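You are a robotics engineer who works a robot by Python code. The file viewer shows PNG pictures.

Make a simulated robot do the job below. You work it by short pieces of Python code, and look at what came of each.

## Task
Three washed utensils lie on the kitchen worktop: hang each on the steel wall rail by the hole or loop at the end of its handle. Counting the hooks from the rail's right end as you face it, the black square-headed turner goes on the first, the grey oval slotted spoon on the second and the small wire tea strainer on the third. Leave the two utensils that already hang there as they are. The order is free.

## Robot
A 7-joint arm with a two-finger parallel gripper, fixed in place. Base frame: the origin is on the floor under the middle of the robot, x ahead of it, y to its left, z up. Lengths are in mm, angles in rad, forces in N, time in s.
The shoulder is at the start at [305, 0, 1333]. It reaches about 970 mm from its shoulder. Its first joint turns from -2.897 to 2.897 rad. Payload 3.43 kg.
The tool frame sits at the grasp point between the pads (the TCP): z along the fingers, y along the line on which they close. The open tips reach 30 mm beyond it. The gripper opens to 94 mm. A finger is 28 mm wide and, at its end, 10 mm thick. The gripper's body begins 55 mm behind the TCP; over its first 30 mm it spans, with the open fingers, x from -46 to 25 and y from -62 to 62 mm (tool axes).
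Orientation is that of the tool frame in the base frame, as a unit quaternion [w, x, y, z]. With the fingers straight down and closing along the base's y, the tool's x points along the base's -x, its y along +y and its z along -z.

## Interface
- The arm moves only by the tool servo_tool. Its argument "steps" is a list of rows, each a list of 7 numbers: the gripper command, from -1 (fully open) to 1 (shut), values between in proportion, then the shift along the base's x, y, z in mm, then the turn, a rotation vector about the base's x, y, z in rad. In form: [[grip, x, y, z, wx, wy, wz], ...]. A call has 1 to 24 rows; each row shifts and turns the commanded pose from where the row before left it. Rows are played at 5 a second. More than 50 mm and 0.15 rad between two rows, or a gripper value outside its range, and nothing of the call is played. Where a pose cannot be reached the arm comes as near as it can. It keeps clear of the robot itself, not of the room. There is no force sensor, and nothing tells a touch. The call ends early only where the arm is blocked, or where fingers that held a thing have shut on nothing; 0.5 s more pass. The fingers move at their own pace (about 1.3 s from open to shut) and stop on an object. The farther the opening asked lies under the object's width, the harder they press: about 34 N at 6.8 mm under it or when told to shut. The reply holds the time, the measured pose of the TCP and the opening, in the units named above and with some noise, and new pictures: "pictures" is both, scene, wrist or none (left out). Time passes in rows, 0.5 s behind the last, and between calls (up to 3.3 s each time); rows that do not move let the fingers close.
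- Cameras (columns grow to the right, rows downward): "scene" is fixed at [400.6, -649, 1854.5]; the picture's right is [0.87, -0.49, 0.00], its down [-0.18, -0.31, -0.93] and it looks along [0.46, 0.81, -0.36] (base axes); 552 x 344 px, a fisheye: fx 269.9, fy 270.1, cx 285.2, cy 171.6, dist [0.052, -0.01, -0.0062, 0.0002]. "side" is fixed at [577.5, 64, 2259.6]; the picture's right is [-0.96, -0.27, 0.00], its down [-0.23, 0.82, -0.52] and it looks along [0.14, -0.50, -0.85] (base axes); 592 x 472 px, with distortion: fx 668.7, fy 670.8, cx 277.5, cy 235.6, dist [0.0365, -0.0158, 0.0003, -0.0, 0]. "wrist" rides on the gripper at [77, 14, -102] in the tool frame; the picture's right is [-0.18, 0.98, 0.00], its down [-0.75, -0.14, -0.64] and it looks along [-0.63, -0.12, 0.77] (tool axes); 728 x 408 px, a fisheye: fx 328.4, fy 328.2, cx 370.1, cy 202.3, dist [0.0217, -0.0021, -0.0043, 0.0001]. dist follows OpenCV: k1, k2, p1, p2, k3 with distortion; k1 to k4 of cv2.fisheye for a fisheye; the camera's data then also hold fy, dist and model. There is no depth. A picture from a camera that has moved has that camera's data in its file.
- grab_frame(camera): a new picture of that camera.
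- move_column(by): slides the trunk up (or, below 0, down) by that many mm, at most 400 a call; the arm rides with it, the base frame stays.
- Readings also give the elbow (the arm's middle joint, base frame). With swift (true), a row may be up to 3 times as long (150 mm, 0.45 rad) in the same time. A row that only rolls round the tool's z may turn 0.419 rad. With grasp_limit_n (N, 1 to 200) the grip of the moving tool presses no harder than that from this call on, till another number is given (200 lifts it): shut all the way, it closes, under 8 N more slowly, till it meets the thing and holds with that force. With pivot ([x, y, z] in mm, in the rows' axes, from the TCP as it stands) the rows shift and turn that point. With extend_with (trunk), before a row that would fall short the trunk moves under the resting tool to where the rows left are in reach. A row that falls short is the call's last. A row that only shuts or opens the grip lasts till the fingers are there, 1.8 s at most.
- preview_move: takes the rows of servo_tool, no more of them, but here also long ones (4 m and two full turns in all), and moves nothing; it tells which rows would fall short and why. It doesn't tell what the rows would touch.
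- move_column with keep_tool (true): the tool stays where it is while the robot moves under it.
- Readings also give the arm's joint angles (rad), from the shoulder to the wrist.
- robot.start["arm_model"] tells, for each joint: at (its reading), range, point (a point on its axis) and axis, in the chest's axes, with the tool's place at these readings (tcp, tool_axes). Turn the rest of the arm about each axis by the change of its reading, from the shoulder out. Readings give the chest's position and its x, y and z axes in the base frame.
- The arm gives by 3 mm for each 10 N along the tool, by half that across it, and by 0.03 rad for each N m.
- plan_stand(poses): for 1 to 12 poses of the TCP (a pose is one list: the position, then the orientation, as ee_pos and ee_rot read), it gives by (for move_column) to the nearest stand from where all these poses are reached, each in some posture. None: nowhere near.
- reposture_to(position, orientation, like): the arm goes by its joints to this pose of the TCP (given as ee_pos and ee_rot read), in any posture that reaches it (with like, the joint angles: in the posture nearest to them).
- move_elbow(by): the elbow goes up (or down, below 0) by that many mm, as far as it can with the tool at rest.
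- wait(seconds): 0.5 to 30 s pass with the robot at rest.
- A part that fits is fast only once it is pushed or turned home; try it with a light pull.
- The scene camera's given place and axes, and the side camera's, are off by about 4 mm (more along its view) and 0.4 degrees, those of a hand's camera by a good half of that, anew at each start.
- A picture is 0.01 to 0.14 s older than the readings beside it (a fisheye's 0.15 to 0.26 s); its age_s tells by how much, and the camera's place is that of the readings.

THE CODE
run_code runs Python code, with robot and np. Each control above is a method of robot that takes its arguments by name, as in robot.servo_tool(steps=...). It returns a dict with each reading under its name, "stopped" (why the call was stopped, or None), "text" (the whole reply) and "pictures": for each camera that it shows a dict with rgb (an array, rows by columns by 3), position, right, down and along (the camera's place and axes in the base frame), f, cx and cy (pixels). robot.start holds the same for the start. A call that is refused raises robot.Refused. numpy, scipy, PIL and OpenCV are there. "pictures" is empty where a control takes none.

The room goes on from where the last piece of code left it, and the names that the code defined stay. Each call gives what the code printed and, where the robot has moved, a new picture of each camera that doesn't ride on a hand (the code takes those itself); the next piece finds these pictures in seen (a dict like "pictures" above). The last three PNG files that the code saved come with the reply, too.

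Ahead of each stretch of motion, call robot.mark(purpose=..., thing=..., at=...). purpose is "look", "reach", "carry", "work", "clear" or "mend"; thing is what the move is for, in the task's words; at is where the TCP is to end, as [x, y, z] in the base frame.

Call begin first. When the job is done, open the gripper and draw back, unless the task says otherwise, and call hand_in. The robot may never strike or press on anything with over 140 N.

Request:
begin()

```text
The code runs in /workdir/runs/start0.
time_s: 0.0
ee_pos: [407.4, 95.5, 1522.8]
ee_rot: [0.001, 0.0, 1.0, -0.001]
gripper_width: 93.8
joint angles: [0.375, 2.033, -0.365, 2.189, -0.361, 2.009, -0.702]
elbow: [634.3, -111.9, 1545.1]
trunk travel left (down, up): [-448.0, 42.0]
chest position: [306.4, 0.7, 1332.0]
chest axes: [[1.0, 0.0, -0.0014], [0.0, 1.0, -0.0001], [0.0014, 0.0001, 1.0]]
at 0 s; pictures: scene, side
```

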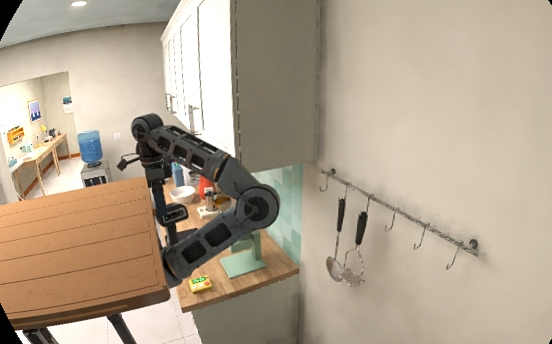

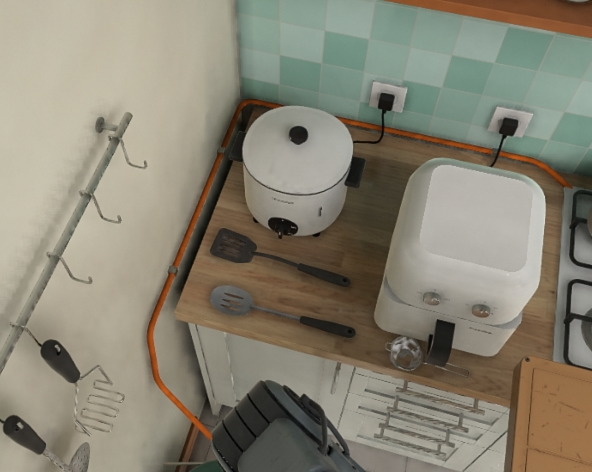

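```python
import pprint
s=robot.start
for k,v in s.items():
    if k!='pictures': print(k, v)
print(s['pictures'].keys())
for k,p in s['pictures'].items():
    print(k,{a:b for a,b in p.items() if a!='rgb'})
from PIL import Image
import cv2
w=robot.grab_frame(camera='wrist')
print(w.keys())
pw=w['pictures']['wrist']
print({a:b for a,b in pw.items() if a!='rgb'})
Image.fromarray(pw['rgb']).save('w.png')
for k in ['scene','side']:
    Image.fromarray(s['pictures'][k]['rgb']).resize((s['pictures'][k]['rgb'].shape[1]*3,s['pictures'][k]['rgb'].shape[0]*3),Image.BICUBIC).save(k+'.png')
```

```text
stopped None
text time_s: 0.0
ee_pos: [407.4, 95.5, 1522.8]
ee_rot: [0.001, 0.0, 1.0, -0.001]
gripper_width: 93.8
joint angles: [0.375, 2.033, -0.365, 2.189, -0.361, 2.009, -0.702]
elbow: [634.3, -111.9, 1545.1]
trunk travel left (down, up): [-448.0, 42.0]
chest position: [306.4, 0.7, 1332.0]
chest axes: [[1.0, 0.0, -0.0014], [0.0, 1.0, -0.0001], [0.0014, 0.0001, 1.0]]
time_s 0.0
ee_pos [407.4, 95.5, 1522.8]
ee_rot [0.001, 0.0, 1.0, -0.001]
gripper_width 93.8
joint angles [0.375, 2.033, -0.365, 2.189, -0.361, 2.009, -0.702]
elbow [634.3, -111.9, 1545.1]
trunk travel left (down, up) [-448.0, 42.0]
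chest position [306.4, 0.7, 1332.0]
chest axes [[1.0, 0.0, -0.0014], [0.0, 1.0, -0.0001], [0.0014, 0.0001, 1.0]]
arm_model {'at': [0.37455, 2.03278, -0.36477, 2.18794, -0.36111, 2.00905, -0.70197], 'range': [[-2.86234, 2.86234], [-1.46608, 2.16421], [-2.56563, 2.56563], [0.03491, 2.56563], [-2.86234, 2.86234], [-2.00713, 2.00713], [-3.00197, 3.00197]], 'point': [[-2.0, -0.2, 101.3], [-1.8, -0.1, 1.3], [98.8, -39.7, 55.3], [323.4, -113.2, 213.9], [264.9, -45.9, 295.4], [96.8, 96.1, 398.2], [96.9, 96.1, 328.2]], 'axis': [[0.0014, 0.0001, -1.0], [-0.3659, -0.9307, -0.0006], [0.8325, -0.3276, 0.4468], [-0.4902, -0.8113, 0.3186], [-0.6923, 0.5845, 0.4232], [-0.6457, -0.7636, -0.0016], [0.0021, 0.0004, -1.0]], 'slides': [False, False, False, False, False, False, False], 'tcp': [97.2, 96.2, 193.2], 'tool_axes': [[-1.0, -0.0001, -0.0021], [-0.0001, 1.0, 0.0004], [0.0021, 0.0004, -1.0]]}
dict_keys(['scene', 'wrist', 'side'])
scene {'position': array([ 400.6, -649. , 1854.5]), 'right': array([ 0.8693, -0.4944,  0.    ]), 'down': array([-0.1765, -0.3103, -0.9341]), 'along': array([ 0.4618,  0.812 , -0.3569]), 'f': 269.9, 'cx': 285.2, 'cy': 171.6, 'fy': 270.1, 'dist': array([ 0.052 , -0.01  , -0.0062,  0.0002]), 'model': 'fisheye', 'age_s': 0.174}
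wrist {'position': array([ 329.4,  109.6, 1625.1]), 'right': array([1.841e-01, 9.829e-01, 5.000e-04]), 'down': array([ 0.7545, -0.1416,  0.641 ]), 'along': array([ 0.63  , -0.1177, -0.7677]), 'f': 328.4, 'cx': 370.1, 'cy': 202.3, 'fy': 328.2, 'dist': array([ 0.0217, -0.0021, -0.0043,  0.0001]), 'model': 'fisheye', 'age_s': 0.188}
side {'position': array([ 577.5,   64. , 2259.6]), 'right': array([-0.9643, -0.265 ,  0.    ]), 'down': array([-0.2264,  0.8238, -0.5197]), 'along': array([ 0.1377, -0.5012, -0.8543]), 'f': 668.7, 'cx': 277.5, 'cy': 235.6, 'fy': 670.8, 'dist': array([ 0.0365, -0.0158,  0.0003, -0.    ,  0.    ]), 'model': 'radial', 'age_s': 0.041}
dict_keys(['stopped', 'text', 'taken', 'pictures'])
{'position': array([ 329.4,  109.6, 1625.1]), 'right': array([1.841e-01, 9.829e-01, 5.000e-04]), 'down': array([ 0.7545, -0.1416,  0.641 ]), 'along': array([ 0.63  , -0.1177, -0.7677]), 'f': 328.4, 'cx': 370.1, 'cy': 202.3, 'fy': 328.2, 'dist': array([ 0.0217, -0.0021, -0.0043,  0.0001]), 'model': 'fisheye', 'age_s': 0.188}
at 0 s; pictures: w.png, scene.png, side.png
```

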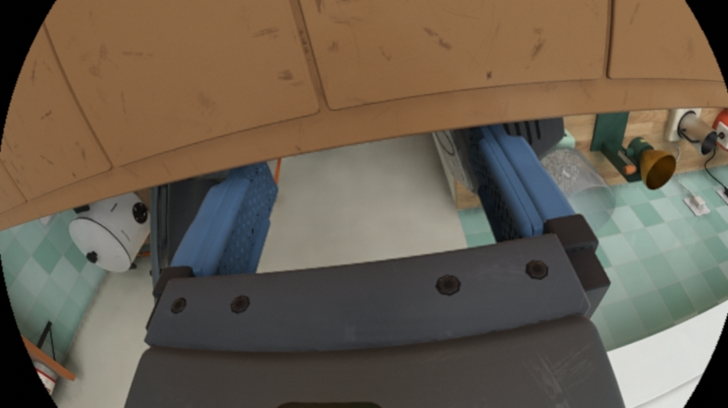

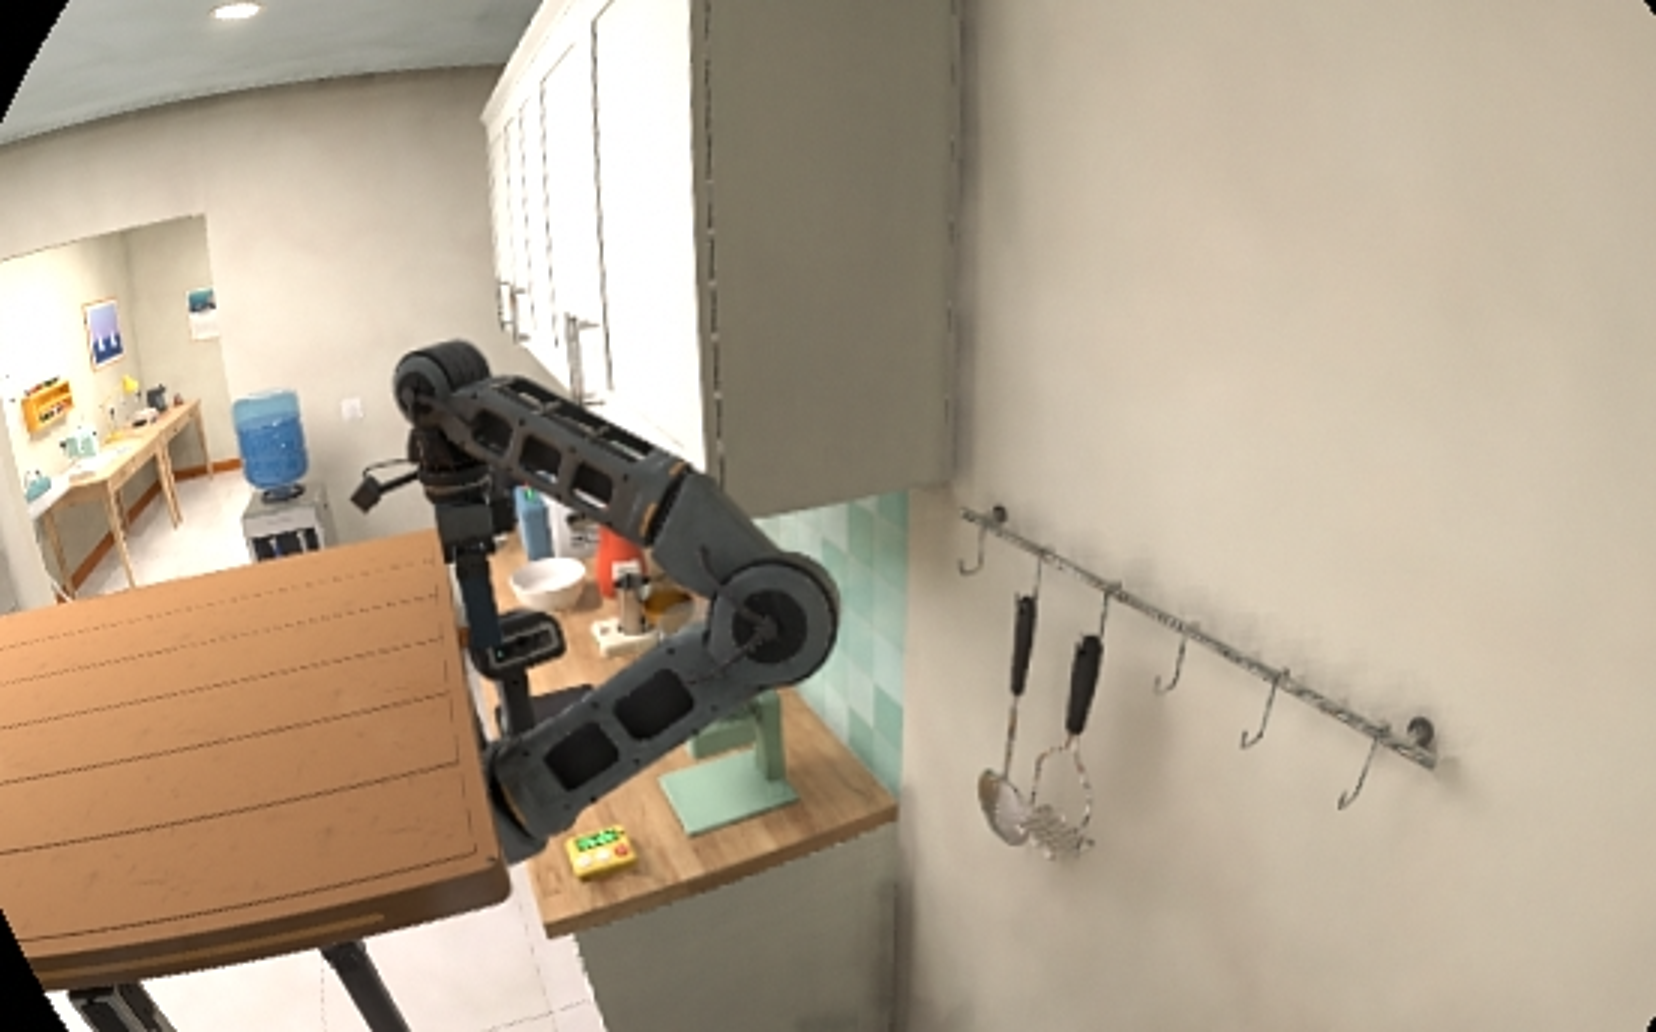

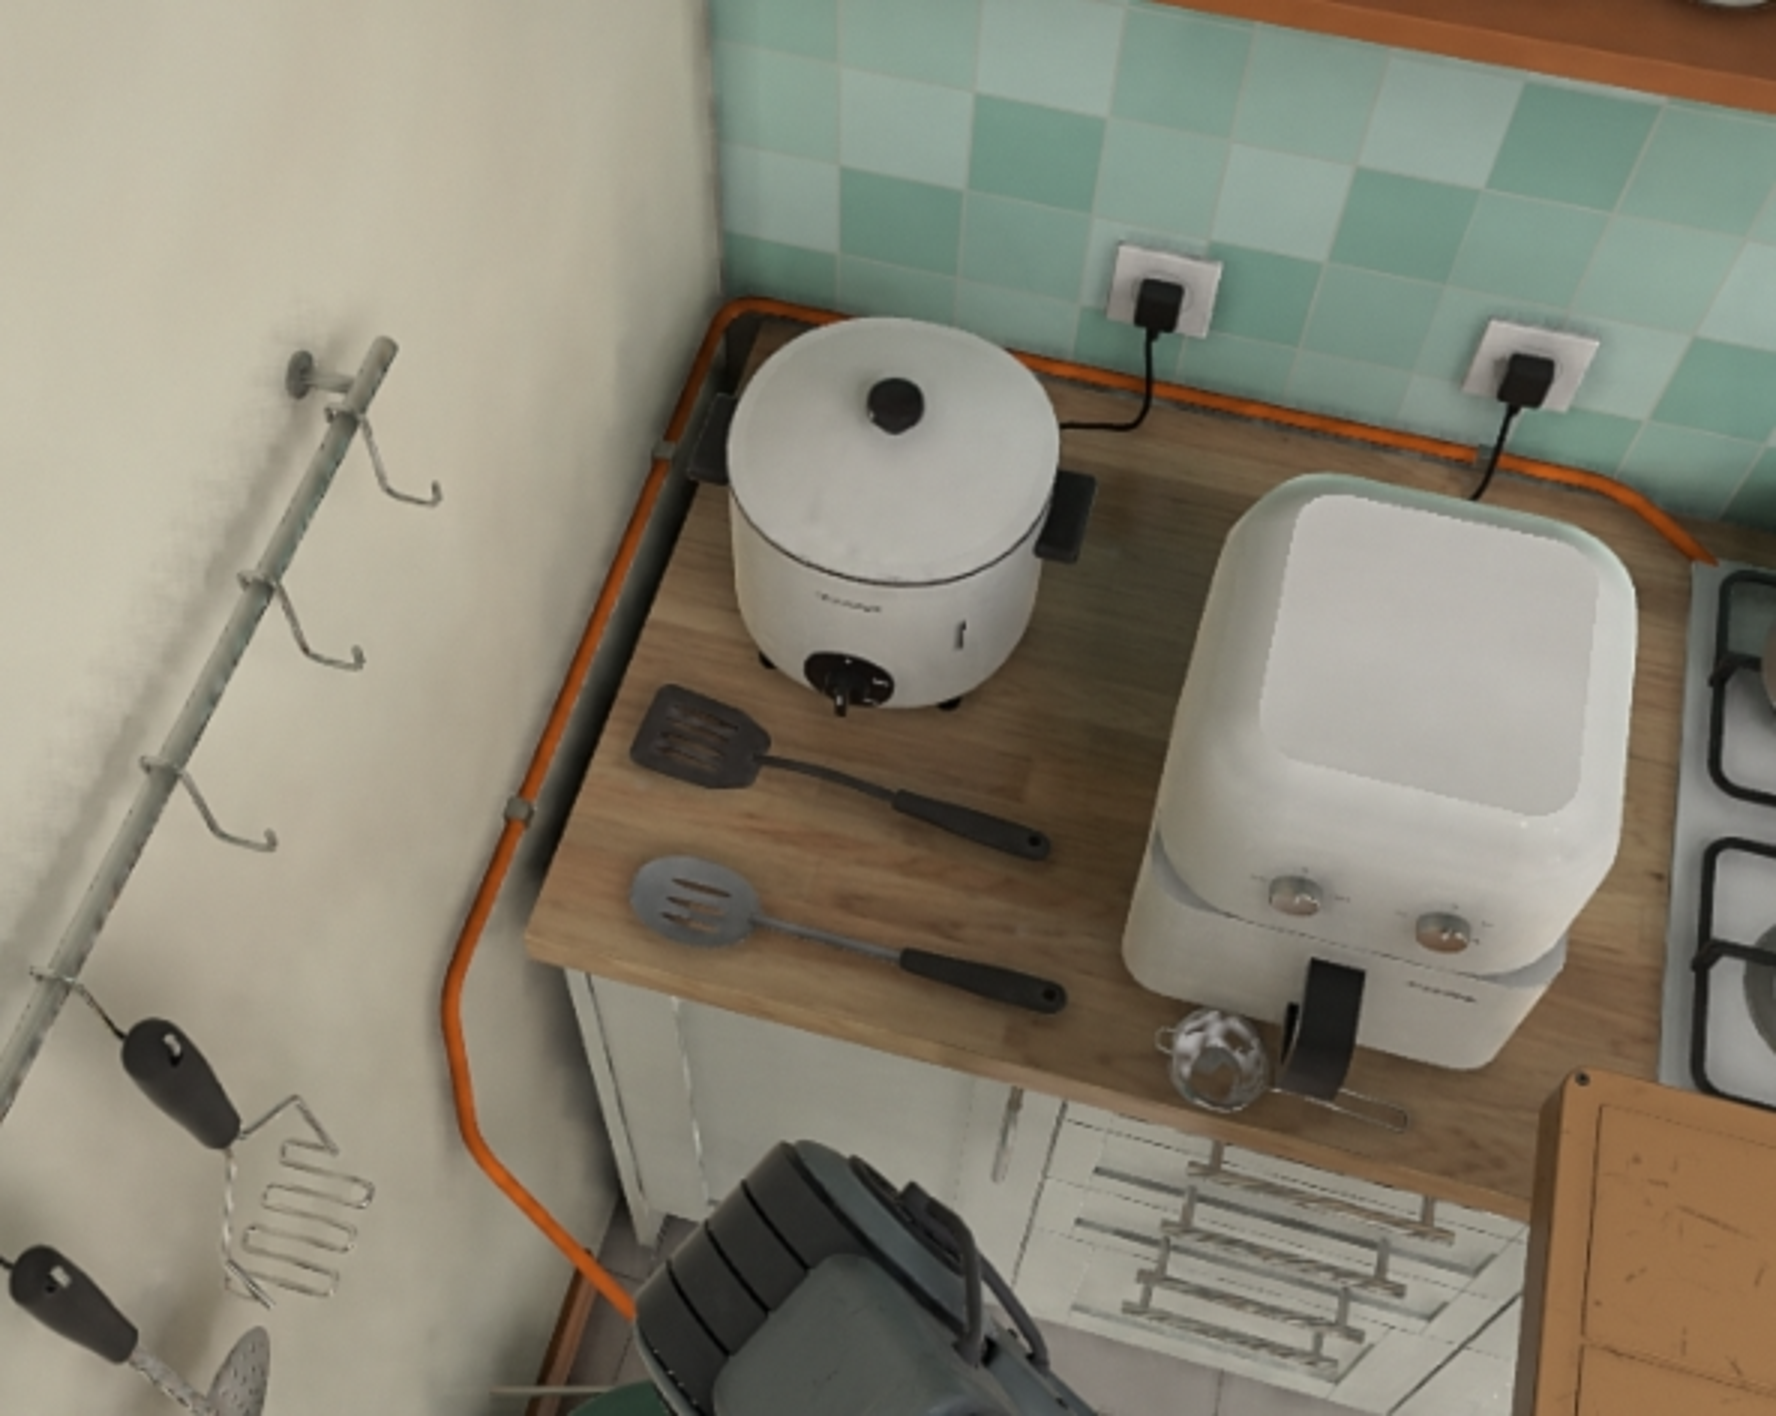

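```python
from scipy.spatial.transform import Rotation as Rot
from scipy.optimize import least_squares
from PIL import ImageDraw
np.set_printoptions(precision=3,suppress=True,linewidth=160)
def camR(c):
    M=np.array([c['right'],c['down'],c['along']],float)
    u,_,vt=np.linalg.svd(M); return u@vt
def K(c): return np.array([[c['f'],0,c['cx']],[0,c.get('fy',c['f']),c['cy']],[0,0,1.]])
def proj(c,P):
    P=np.atleast_2d(np.array(P,float)); X=(P-c['position'])@camR(c).T
    d=np.array(c['dist'],float)
    if c['model']=='fisheye':
        r=np.hypot(X[:,0],X[:,1]); th=np.arctan2(r,X[:,2])
        td=th*(1+d[0]*th**2+d[1]*th**4+d[2]*th**6+d[3]*th**8)
        s=td/np.maximum(r,1e-9)
        return np.c_[c['cx']+c['f']*X[:,0]*s,c['cy']+c['fy']*X[:,1]*s]
    return cv2.projectPoints(X,np.zeros(3),np.zeros(3),K(c),d)[0].reshape(-1,2)
def ray(c,uv):
    uv=np.array(uv,float); d=np.array(c['dist'],float)
    if c['model']=='fisheye':
        x=(uv[0]-c['cx'])/c['f'];y=(uv[1]-c['cy'])/c['fy'];td=np.hypot(x,y);th=td
        for i in range(30): th=td/(1+d[0]*th**2+d[1]*th**4+d[2]*th**6+d[3]*th**8)
        v=np.array([x/max(td,1e-9)*np.sin(th),y/max(td,1e-9)*np.sin(th),np.cos(th)])
    else:
        p=cv2.undistortPoints(uv.reshape(1,1,2),K(c),d).ravel(); v=np.r_[p,1]; v/=np.linalg.norm(v)
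    return camR(c).T@v
def onplane(c,uv,val,ax=2):
    r=ray(c,uv); return c['position']+r*(val-c['position'][ax])/r[ax]
def tri(obs):
    A=np.zeros((3,3));b=np.zeros(3)
    for c,uv in obs:
        r=ray(c,uv);M=np.eye(3)-np.outer(r,r);A+=M;b+=M@c['position']
    P=np.linalg.solve(A,b)
    return P,[round(float(np.linalg.norm(np.cross(P-c['position'],ray(c,uv)))),1) for c,uv in obs]
def grab(cam,n=6):
    ps=[robot.grab_frame(camera=cam)['pictures'][cam] for i in range(n)]
    c=dict(ps[-1]); c['rgb']=np.mean([p['rgb'].astype(float) for p in ps],0).round().astype(np.uint8)
    for k in ['position','right','down','along']: c[k]=np.mean([p[k] for p in ps],0)
    return c
def crop(c,box,s,name=None,pts=None,grid=10,gamma=1.0,lines=None):
    x0,y0,x1,y1=[int(v) for v in box]
    rgb=c['rgb']
    if gamma!=1: rgb=(255*(rgb/255.)**gamma).astype(np.uint8)
    im=Image.fromarray(rgb).crop((x0,y0,x1,y1)).resize(((x1-x0)*s,(y1-y0)*s),Image.BICUBIC)
    d=ImageDraw.Draw(im)
    f=lambda u,v:((u-x0+.5)*s,(v-y0+.5)*s)
    if grid:
        for u in range(-(-x0//grid)*grid,x1,grid):
            d.line([f(u,y0-.5),(f(u,y0)[0],8)],fill=(255,255,0)); d.text((f(u,y0)[0]+2,8),str(u),fill=(255,0,0))
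            for v in range(-(-y0//grid)*grid,y1,grid):
                a,b=f(u,v); d.ellipse([a-1,b-1,a+1,b+1],fill=(0,120,255))
        for v in range(-(-y0//grid)*grid,y1,grid):
            d.line([(0,f(x0,v)[1]),(8,f(x0,v)[1])],fill=(255,255,0)); d.text((9,f(x0,v)[1]-5),str(v),fill=(255,0,0))
    if pts is not None:
        for u,v in np.atleast_2d(pts):
            a,b=f(u,v); d.ellipse([a-2.5,b-2.5,a+2.5,b+2.5],outline=(255,0,0))
    if lines is not None:
        for L in lines: d.line([f(u,v) for u,v in L],fill=(0,255,0))
    if name: im.save(name)
    return im
S0=grab('side',10); C0=grab('scene',10); W0=grab('wrist',4)
crop(S0,(0,100,160,370),6,'a.png')
crop(C0,(310,160,490,295),8,'b.png')
crop(S0,(195,215,485,390),6,'c.png')
```

```text
at 0 s; pictures: a.png, b.png, c.png
```

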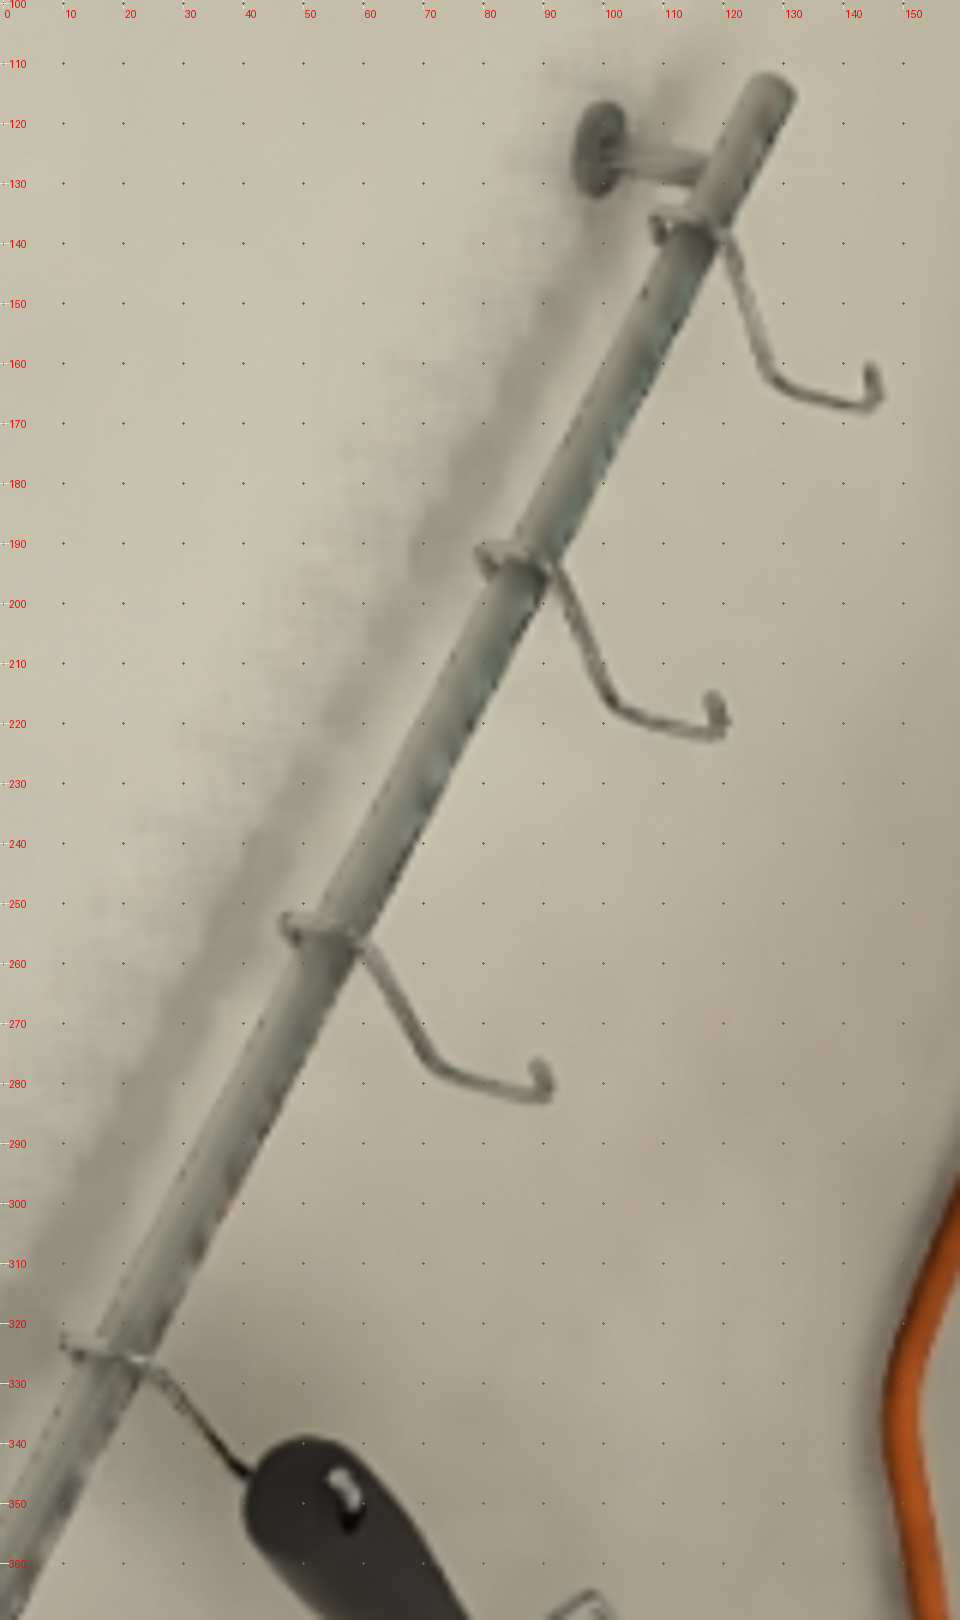

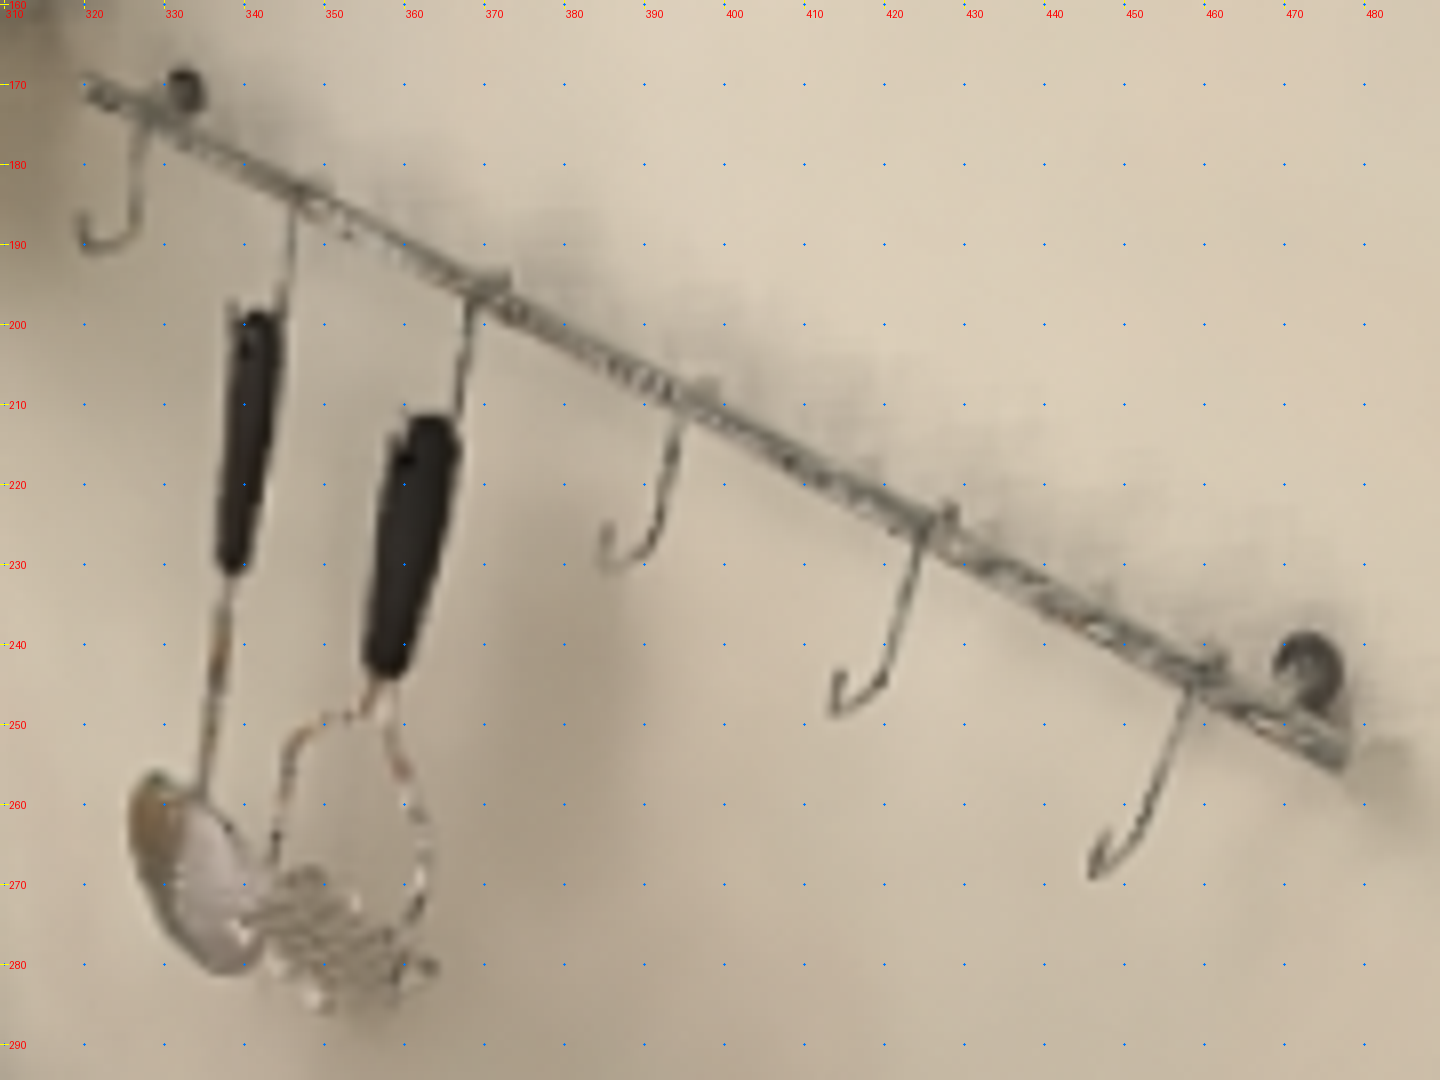

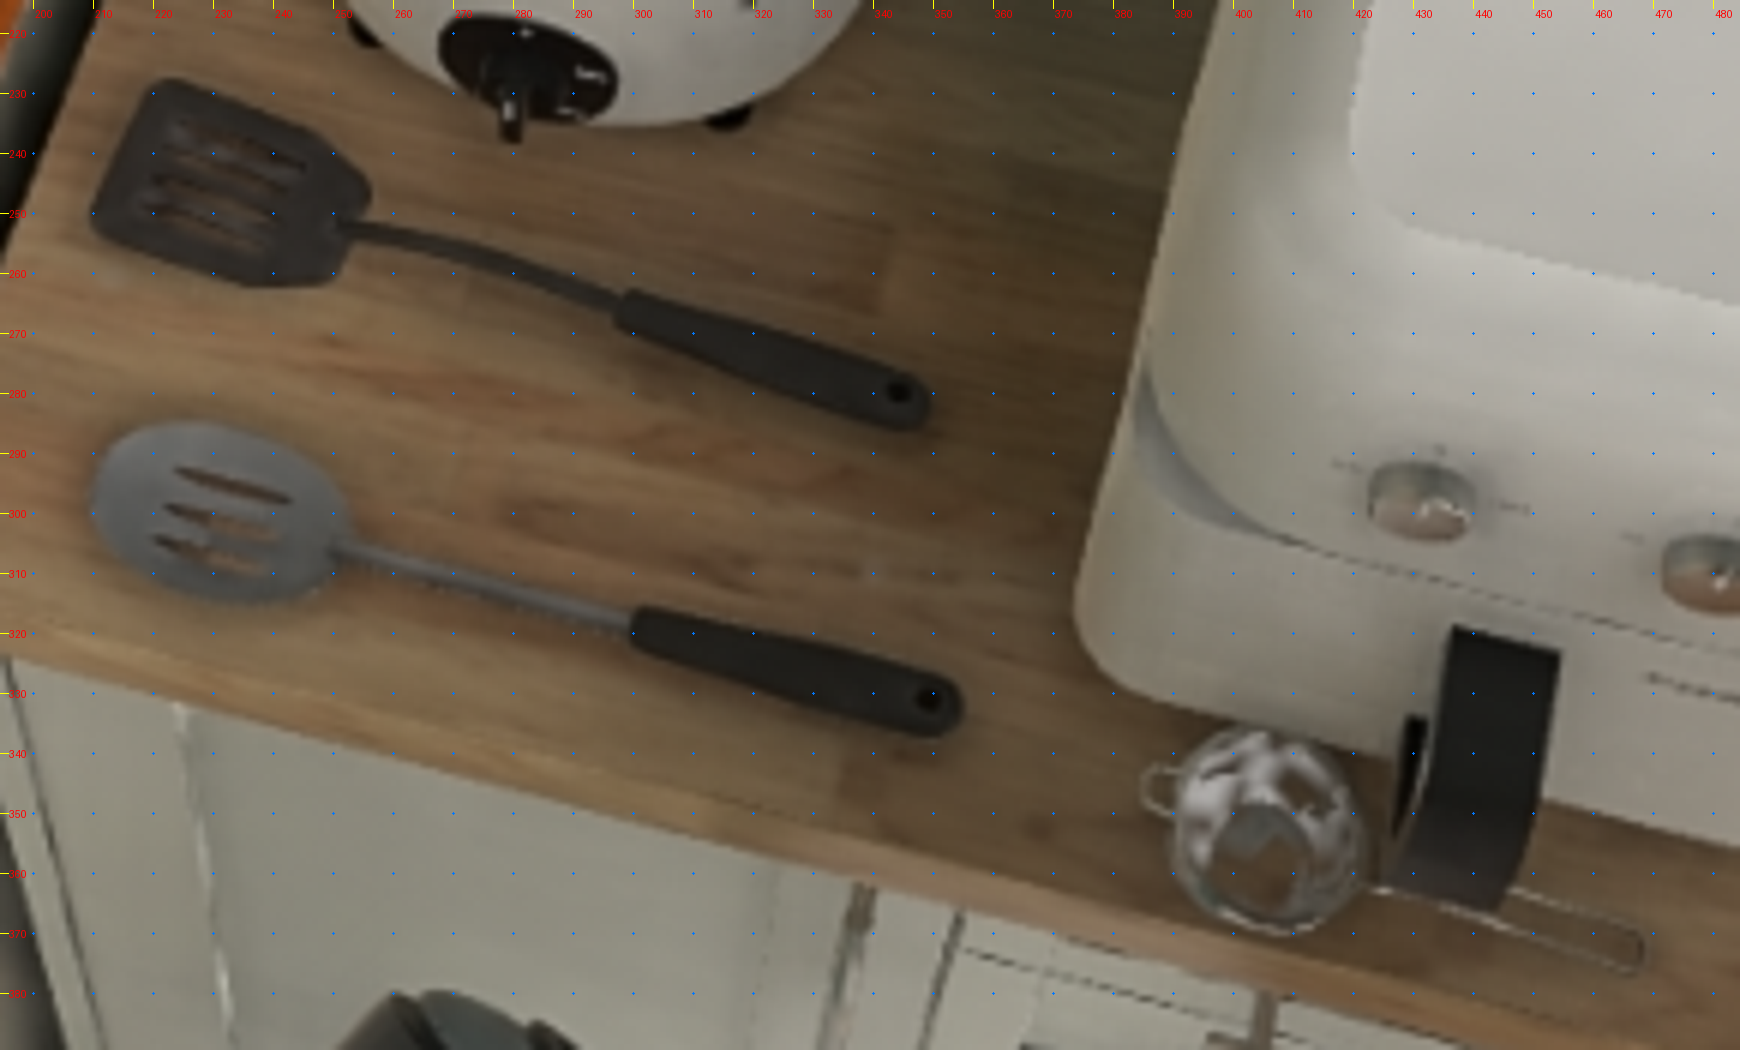

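```python
for n,a,b in [('tip1',(144.4,160.3),(447.3,263.8)),('tip2',(118,215),(414.5,243.5)),('tip3',(89,276.5),(385.4,225.2)),
              ('bend1',(128,162),(451.8,264)),('bend2',(101.5,216.5),(419.8,244.3)),('bend3',(72,277),(391.2,226.5)),
              ('fr1',(145,167),(446,269)),('fr2',(119,221.5),(413.8,248.7)),('fr3',(90,282),(385.3,230.5)),
              ('railend',(128.5,114),(477.5,254)),('mount',(99.3,124.3),(473,243.3)),('tip4',(56,344.8),(358.8,214))]:
    print(n,tri([(S0,a),(C0,b)]))
for z in [850,900,930]:
    print(z)
    for n,uv in [('t hole',(344.3,279.7)),('t h0',(298,266)),('t tip',(215,239)),('s hole',(349.3,331)),('s h0',(300,318.5)),('s tip',(209.5,296)),('str c',(406,352)),('str end',(468.5,373)),('corner',(176,313)),('edge',(505,398)),('backcorner',(255,107)),('fryer',(380,328))]:
        print('  ',n,onplane(S0,uv,z))
crop(W0,(0,170,200,408),5,'a.png')
```

```text
tip1 (array([ 926.587, -469.024, 1472.919]), [1.6, 1.6])
tip2 (array([ 926.984, -369.25 , 1473.652]), [1.4, 1.4])
tip3 (array([ 926.429, -268.869, 1475.536]), [0.7, 0.7])
bend1 (array([ 955.992, -469.993, 1457.648]), [1.4, 1.4])
bend2 (array([ 955.662, -369.315, 1458.753]), [0.9, 0.9])
bend3 (array([ 954.804, -268.578, 1461.051]), [0.3, 0.3])
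fr1 (array([ 929.091, -469.405, 1456.04 ]), [1.1, 1.1])
fr2 (array([ 929.642, -369.422, 1456.304]), [0.9, 0.9])
fr3 (array([ 929.944, -269.314, 1457.454]), [0.5, 0.5])
railend (array([ 964.053, -517.872, 1510.348]), [0.7, 0.7])
mount (array([ 998.238, -489.297, 1509.111]), [0.5, 0.5])
tip4 (array([ 927.153, -170.347, 1465.026]), [5.2, 5.2])
850
   t hole [ 619.643 -687.221  850.   ]
   t h0 [ 734.686 -693.821  850.   ]
   t tip [ 950.323 -712.768  850.   ]
   s hole [ 580.757 -562.588  850.   ]
   s h0 [ 696.169 -562.66   850.   ]
   s tip [ 914.336 -561.919  850.   ]
   str c [ 448.652 -547.115  850.   ]
   str end [ 309.35  -535.698  850.   ]
   corner [ 974.972 -500.457  850.   ]
   edge [ 227.939 -501.015  850.   ]
   backcorner [  976.141 -1149.878   850.   ]
   fryer [ 515.087 -588.327  850.   ]
900
   t hole [ 618.148 -660.575  900.   ]
   t h0 [ 729.11 -666.94  900.  ]
   t tip [ 937.098 -685.216  900.   ]
   s hole [ 580.642 -540.363  900.   ]
   s h0 [ 691.96  -540.432  900.   ]
   s tip [ 902.388 -539.717  900.   ]
   str c [ 453.222 -525.438  900.   ]
   str end [ 318.861 -514.426  900.   ]
   corner [ 960.873 -480.435  900.   ]
   edge [ 240.339 -480.973  900.   ]
   backcorner [  962.001 -1106.821   900.   ]
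   fryer [ 517.301 -565.189  900.   ]
930
   t hole [ 617.251 -644.587  930.   ]
   t h0 [ 725.765 -650.812  930.   ]
   t tip [ 929.164 -668.684  930.   ]
   s hole [ 580.572 -527.027  930.   ]
   s h0 [ 689.434 -527.095  930.   ]
   s tip [ 895.219 -526.396  930.   ]
   str c [ 455.965 -512.432  930.   ]
   str end [ 324.568 -501.663  930.   ]
   corner [ 952.414 -468.422  930.   ]
   edge [ 247.778 -468.948  930.   ]
   backcorner [  953.517 -1080.986   930.   ]
   fryer [ 518.629 -551.305  930.   ]
at 0 s; pictures: a.png
```

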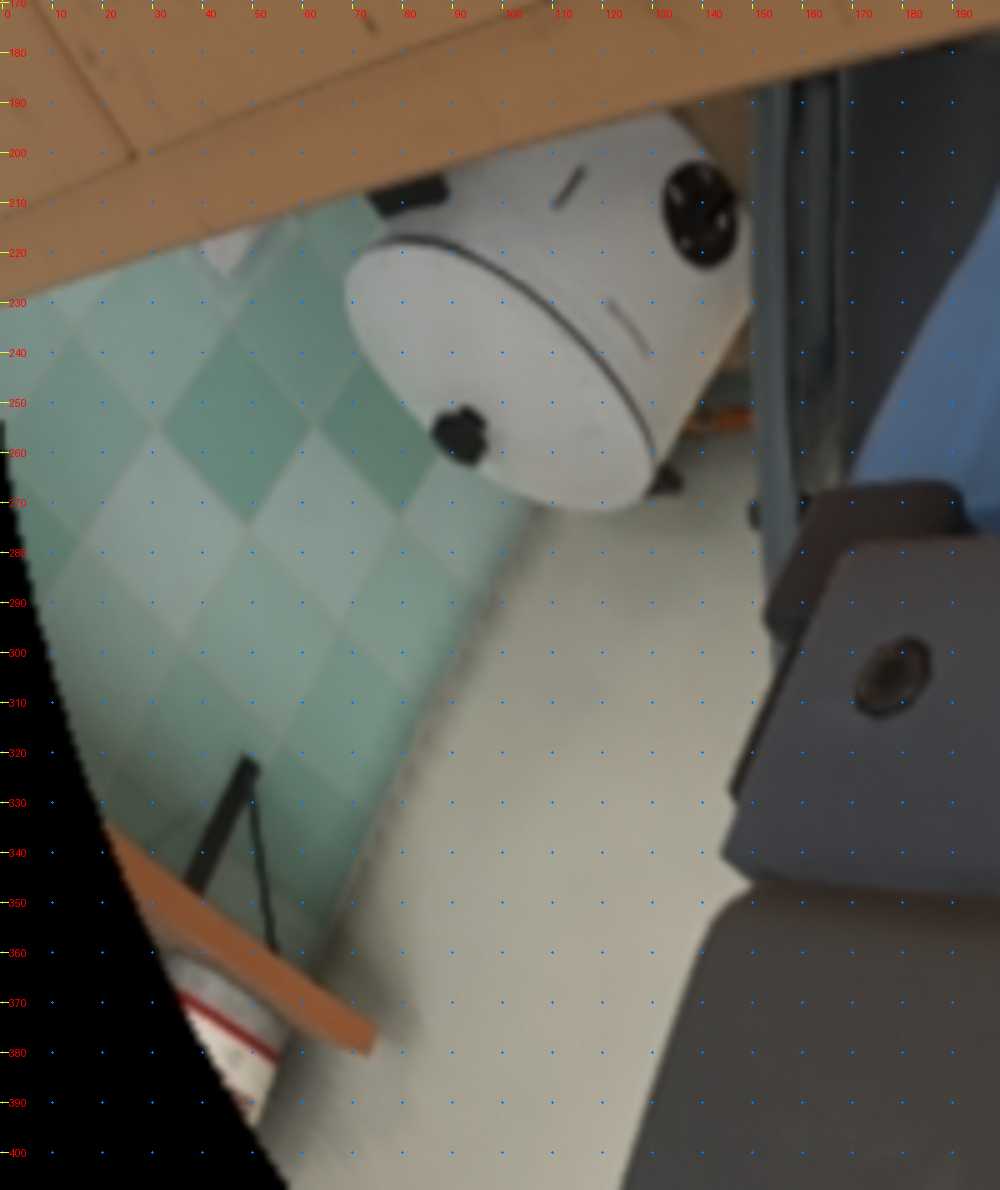

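```python
print('knob',tri([(S0,(298,134.5)),(W0,(91,257))]))
print('dial',tri([(S0,(282,226)),(W0,(139.7,212.5))]))
print('mark',tri([(S0,(320,211)),(W0,(113.3,207))]))
print('text',tri([(S0,(282.5,200.5)),(W0,(125.3,235))]))
print('trunk corner',tri([(S0,(527,359.3)),(C0,(163.5,286))]))
# other worktop height through wall plane
print('other top',onplane(C0,(298.5,267),1000,0),onplane(C0,(298.5,267),985,0))
print('cab',onplane(C0,(315,160),1000,0))
AM=robot.start['arm_model']
q0=np.array(AM['at']);PT=np.array(AM['point']);AX=np.array(AM['axis']);AX/=np.linalg.norm(AX,axis=1)[:,None];RNG=np.array(AM['range'])
def fk(q,chest=np.array([306.4,0.7,1332.]),full=False):
    R=np.eye(3);t=np.zeros(3);pts=[]
    for i in range(7):
        pts.append(R@PT[i]+t)
        Ri=Rot.from_rotvec(AX[i]*(q[i]-q0[i])).as_matrix()
        t=R@(PT[i]-Ri@PT[i])+t;R=R@Ri
    p=R@np.array(AM['tcp'])+t+chest;Rt=R@np.array(AM['tool_axes']).T
    if full: return p,Rt,np.array(pts)+chest
    return p,Rt
print(fk(q0,full=True))
print(fk(np.zeros(7),full=True))
```

```text
knob (array([ 779.198, -844.72 , 1148.497]), [2.6, 2.6])
dial (array([ 781.049, -727.54 ,  961.599]), [3.5, 3.5])
mark (array([ 701.419, -750.818, 1020.589]), [2.3, 2.3])
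text (array([ 781.481, -727.491, 1063.906]), [2.5, 2.5])
trunk corner (array([ 375.966, -280.144, 1530.894]), [0.9, 0.9])
other top [1000.     264.57   905.331] [985.    241.708 929.084]
cab [1000.     167.378 1519.004]
(array([ 403.6,   96.9, 1525.2]), array([[-1.   , -0.   ,  0.002],
       [-0.   ,  1.   ,  0.   ],
       [-0.002,  0.   , -1.   ]]), array([[ 304.4,    0.5, 1433.3],
       [ 304.6,    0.6, 1333.3],
       [ 405.2,  -39. , 1387.3],
       [ 629.8, -112.5, 1545.9],
       [ 571.3,  -45.2, 1627.4],
       [ 403.2,   96.8, 1730.2],
       [ 403.3,   96.8, 1660.2]]))
(array([305.857,   0.681, 368.327]), array([[-1.   , -0.   ,  0.001],
       [-0.   ,  1.   ,  0.   ],
       [-0.001,  0.   , -1.   ]]), array([[ 304.4  ,    0.5  , 1433.3  ],
       [ 304.563,    0.616, 1333.3  ],
       [ 304.729,    0.613, 1212.451],
       [ 344.128,    0.584,  930.584],
       [ 305.254,    0.556,  816.205],
       [ 305.567,    0.645,  573.327],
       [ 305.649,    0.607,  503.327]]))
at 0 s; pictures: none, as the robot has not moved
```

```python
from scipy.interpolate import CubicSpline, PchipInterpolator
from scipy.spatial.transform import RotationSpline, Slerp
def q2R(q): return Rot.from_quat([q[1],q[2],q[3],q[0]]).as_matrix()
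def R2q(R):
    q=Rot.from_matrix(R).as_quat(); return [q[3],q[0],q[1],q[2]]
Rx=lambda a:Rot.from_euler('x',a,degrees=True).as_matrix()
Ry=lambda a:Rot.from_euler('y',a,degrees=True).as_matrix()
Rz=lambda a:Rot.from_euler('z',a,degrees=True).as_matrix()
RD=np.diag([-1.,1,-1])
def ori(yaw,pitch=0,roll=0):
    # pitch>0 lifts the tool's +x side (hole end)
    return Rz(yaw)@Ry(pitch)@Rx(roll)@RD
def path(wps,vmax=42,wmax=0.13,ramp=2.0):
    # wps rows: x,y,z,yaw,pitch,roll,grip -> smooth list of the same
    W=np.array(wps,float)
    seg=[max(np.linalg.norm(b[:3]-a[:3])/vmax,np.radians(np.linalg.norm(b[3:6]-a[3:6]))/wmax,1e-3) for a,b in zip(W[:-1],W[1:])]
    t=np.r_[0,np.cumsum(seg)]
    f=PchipInterpolator(t,W); tt=np.linspace(0,t[-1],600); D=f(tt)
    Rs=Rot.from_matrix([ori(*d[3:6]) for d in D])
    ds=np.maximum(np.linalg.norm(np.diff(D[:,:3],axis=0),axis=1)/vmax,(Rs[1:]*Rs[:-1].inv()).magnitude()/wmax)+1e-9
    s=np.r_[0,np.cumsum(ds)]
    n=1
    while True:
        k=np.arange(n)+.5; v=np.minimum(1,np.minimum(k,n-k)/ramp)
        if v.sum()>=s[-1]: break
        n+=1
    ss=np.cumsum(v)/v.sum()*s[-1]
    return f(np.interp(ss,s,tt))
def torows(P,p0,R0):
    rows=[]
    for d in P:
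        R=ori(*d[3:6]); rows.append([float(np.clip(d[6],-1,1))]+[float(x) for x in d[:3]-p0]+[float(x) for x in Rot.from_matrix(R@R0.T).as_rotvec()]); p0=d[:3];R0=R
    return rows
def ik_step(q,p,R,chest):
    q=q.copy()
    for it in range(60):
        pc,Rc=fk(q,chest); e=np.r_[(p-pc)/300,Rot.from_matrix(R@Rc.T).as_rotvec()]
        if np.linalg.norm(e)<1e-4: break
        J=np.zeros((6,7))
        for i in range(7):
            d=q.copy();d[i]+=1e-5;p2,R2=fk(d,chest);J[:,i]=np.r_[(p2-pc)/300,Rot.from_matrix(R2@Rc.T).as_rotvec()]/1e-5
        q=np.clip(q+J.T@np.linalg.solve(J@J.T+1e-3*np.eye(6),e),RNG[:,0],RNG[:,1])
    return q,np.linalg.norm(e)
def sim(P,q,chest,every=3):
    q=np.array(q,float)
    for i,d in enumerate(P):
        q,e=ik_step(q,d[:3],ori(*d[3:6]),np.array(chest,float))
        if i%every==0 or i==len(P)-1: print(i,d[:6].round(0),q.round(2),fk(q,np.array(chest,float),True)[2][3].round(0),round(e,3))
    return q
g=lambda w:1-2*w/94.
st=robot.start
cur=np.r_[st['ee_pos'],0,0,0,-1]
P=path([cur,[530,-10,1510,0,0,0,-1],[610,-260,1370,0,0,0,g(80)],[615,-440,1170,0,0,0,g(60)]])
print(len(P))
q=sim(P,st['joint angles'],st['chest position'])
r=robot.preview_move(steps=torows(P,cur[:3],q2R(st['ee_rot'])));print(r)
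P2=path([P[-1],[628,-535,1020,0,0,0,0],[628,-535,935,0,0,0,0]]);q=sim(P2,q,st['chest position'])
for sg in [1,-1]:
    P3=path([P2[-1],[628,-520,1050,0,0,0,0],[680,-450,1300,sg*70,0,0,0],[860,-369,1520,sg*180,20,0,0],[920,-369,1400,sg*180,90,0,0]]);sim(P3,q,st['chest position'],5)
```

```text
20
0 [ 416.   90. 1523.    0.    0.    0.] [ 0.47  2.03 -0.38  2.19 -0.37  2.01 -0.8 ] [ 620. -142. 1544.] 0.001
3 [ 505.   22. 1515.    0.    0.    0.] [ 1.03  2.02 -0.53  2.14 -0.53  2.01 -1.52] [ 500. -288. 1539.] 0.0
6 [ 564.  -80. 1486.    0.    0.    0.] [ 1.36  1.96 -0.7   2.1  -0.72  2.01 -2.03] [ 404. -348. 1513.] 0.0
9 [ 598. -182. 1427.    0.    0.    0.] [ 1.52  1.83 -0.87  2.07 -0.96  2.01 -2.36] [ 353. -381. 1460.] 0.0
12 [ 611. -279. 1354.    0.    0.    0.] [ 1.63  1.68 -1.02  2.02 -1.21  2.01 -2.64] [ 314. -399. 1396.] 0.0
15 [ 614. -366. 1268.    0.    0.    0.] [ 1.7   1.52 -1.16  1.93 -1.47  1.98 -2.91] [ 287. -404. 1328.] 0.0
18 [ 615. -434. 1178.    0.    0.    0.] [ 1.77  1.52 -1.4   1.79 -1.58  1.75 -3.  ] [ 263. -402. 1319.] 0.121
19 [ 615. -440. 1170.    0.    0.    0.] [ 1.77  1.54 -1.44  1.78 -1.57  1.71 -3.  ] [ 261. -402. 1326.] 0.137
{'stopped': None, 'text': "would fall short: row 5, 6, 7, 8, 9, 10, 11, 12, 13, 14 (row 5: the arm would meet the robot's body; short by 12.0 mm and 0.0 rad; another posture of the arm reaches the last pose; with extend_with the robot looks for a place from which the rows are in reach)", 'would fall short': "row 5, 6, 7, 8, 9, 10, 11, 12, 13, 14 (row 5: the arm would meet the robot's body; short by 12.0 mm and 0.0 rad; another posture of the arm reaches the last pose; with extend_with the robot looks for a place from which the rows are in reach)", 'pictures': {}}
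0 [ 616. -447. 1164.    0.    0.    0.] [ 1.77  1.55 -1.46  1.76 -1.57  1.68 -3.  ] [ 262. -402. 1329.] 0.158
3 [ 625. -516. 1085.    0.    0.    0.] [ 1.71  1.56 -1.67  1.5  -1.57  1.47 -3.  ] [ 286. -404. 1326.] 0.35
6 [ 628. -535.  973.    0.    0.    0.] [ 1.64  1.5  -1.89  1.34 -1.57  1.25 -3.  ] [ 314. -402. 1292.] 0.425
8 [ 628. -535.  935.    0.    0.    0.] [ 1.61  1.47 -1.95  1.29 -1.57  1.18 -3.  ] [ 324. -400. 1277.] 0.44
0 [ 628. -534.  945.    0.    0.    0.] [ 1.62  1.48 -1.94  1.31 -1.57  1.19 -3.  ] [ 321. -401. 1282.] 0.432
5 [ 635. -501. 1137.   10.    0.    0.] [ 1.71  1.57 -1.55  1.54 -1.57  1.59 -3.  ] [ 289. -404. 1334.] 0.483
10 [ 661. -468. 1246.   47.    0.    0.] [ 1.62  1.58 -1.28  1.54 -1.57  1.86 -3.  ] [ 322. -404. 1348.] 1.039
15 [ 695. -438. 1335.   84.    0.    0.] [ 1.46  1.64 -1.11  1.41 -1.54  2.01 -3.  ] [ 382. -394. 1378.] 1.63
20 [ 742. -410. 1412.  121.    3.    0.] [ 1.23  1.79 -1.07  1.05 -1.48  2.01 -3.  ] [ 466. -355. 1438.] 2.339
25 [ 799. -384. 1481.  158.    9.    0.] [-0.16 -1.47  1.39  0.03  1.67 -2.01  1.01] [ -84. -101. 1284.] 3.628
30 [ 880. -369. 1510.  180.   31.    0.] [ 0.48  2.16  2.57  1.    2.86 -1.46  2.26] [ 606. -182. 1532.] 1.658
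35 [ 909. -369. 1448.  180.   68.    0.] [-0.07  2.    1.54  1.59  2.32  1.54 -1.54] [ 671.  -13. 1504.] 0.0
39 [ 920. -369. 1400.  180.   90.    0.] [-0.05  1.95  1.78  1.72  2.78  1.58 -1.82] [ 683.  -19. 1474.] 0.0
0 [ 628. -534.  945.    0.    0.    0.] [ 1.62  1.48 -1.94  1.31 -1.57  1.19 -3.  ] [ 321. -401. 1282.] 0.432
5 [ 635. -501. 1137.  -10.    0.    0.] [ 1.71  1.58 -1.56  1.54 -1.56  1.59 -3.  ] [ 289. -404. 1337.] 0.124
10 [ 661. -468. 1246.  -47.    0.    0.] [ 1.65  1.73 -1.45  1.54 -1.42  1.69 -2.41] [ 312. -398. 1401.] 0.0
15 [ 695. -438. 1335.  -84.    0.    0.] [ 1.55  1.88 -1.41  1.44 -1.28  1.76 -1.73] [ 350. -381. 1461.] 0.0
20 [ 742. -410. 1412. -121.    3.    0.] [ 1.41  2.01 -1.43  1.23 -1.14  1.81 -1.11] [ 401. -351. 1509.] 0.0
25 [ 799. -384. 1481. -158.    9.    0.] [ 1.25  2.11 -1.48  1.   -1.06  1.79 -0.52] [ 449. -313. 1545.] 0.0
30 [ 880. -369. 1510. -180.   31.    0.] [ 1.25  2.12 -1.45  1.07 -1.09  1.38 -0.06] [ 448. -312. 1547.] 0.0
35 [ 909. -369. 1448. -180.   68.    0.] [ 1.52  1.91 -1.44  1.59 -1.46  0.52  0.25] [ 364. -375. 1472.] 0.0
39 [ 920. -369. 1400. -180.   90.    0.] [ 1.52  1.53 -1.37  1.72 -2.35  0.29  0.75] [ 365. -400. 1326.] 0.0
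at 0 s; pictures: scene, side
```

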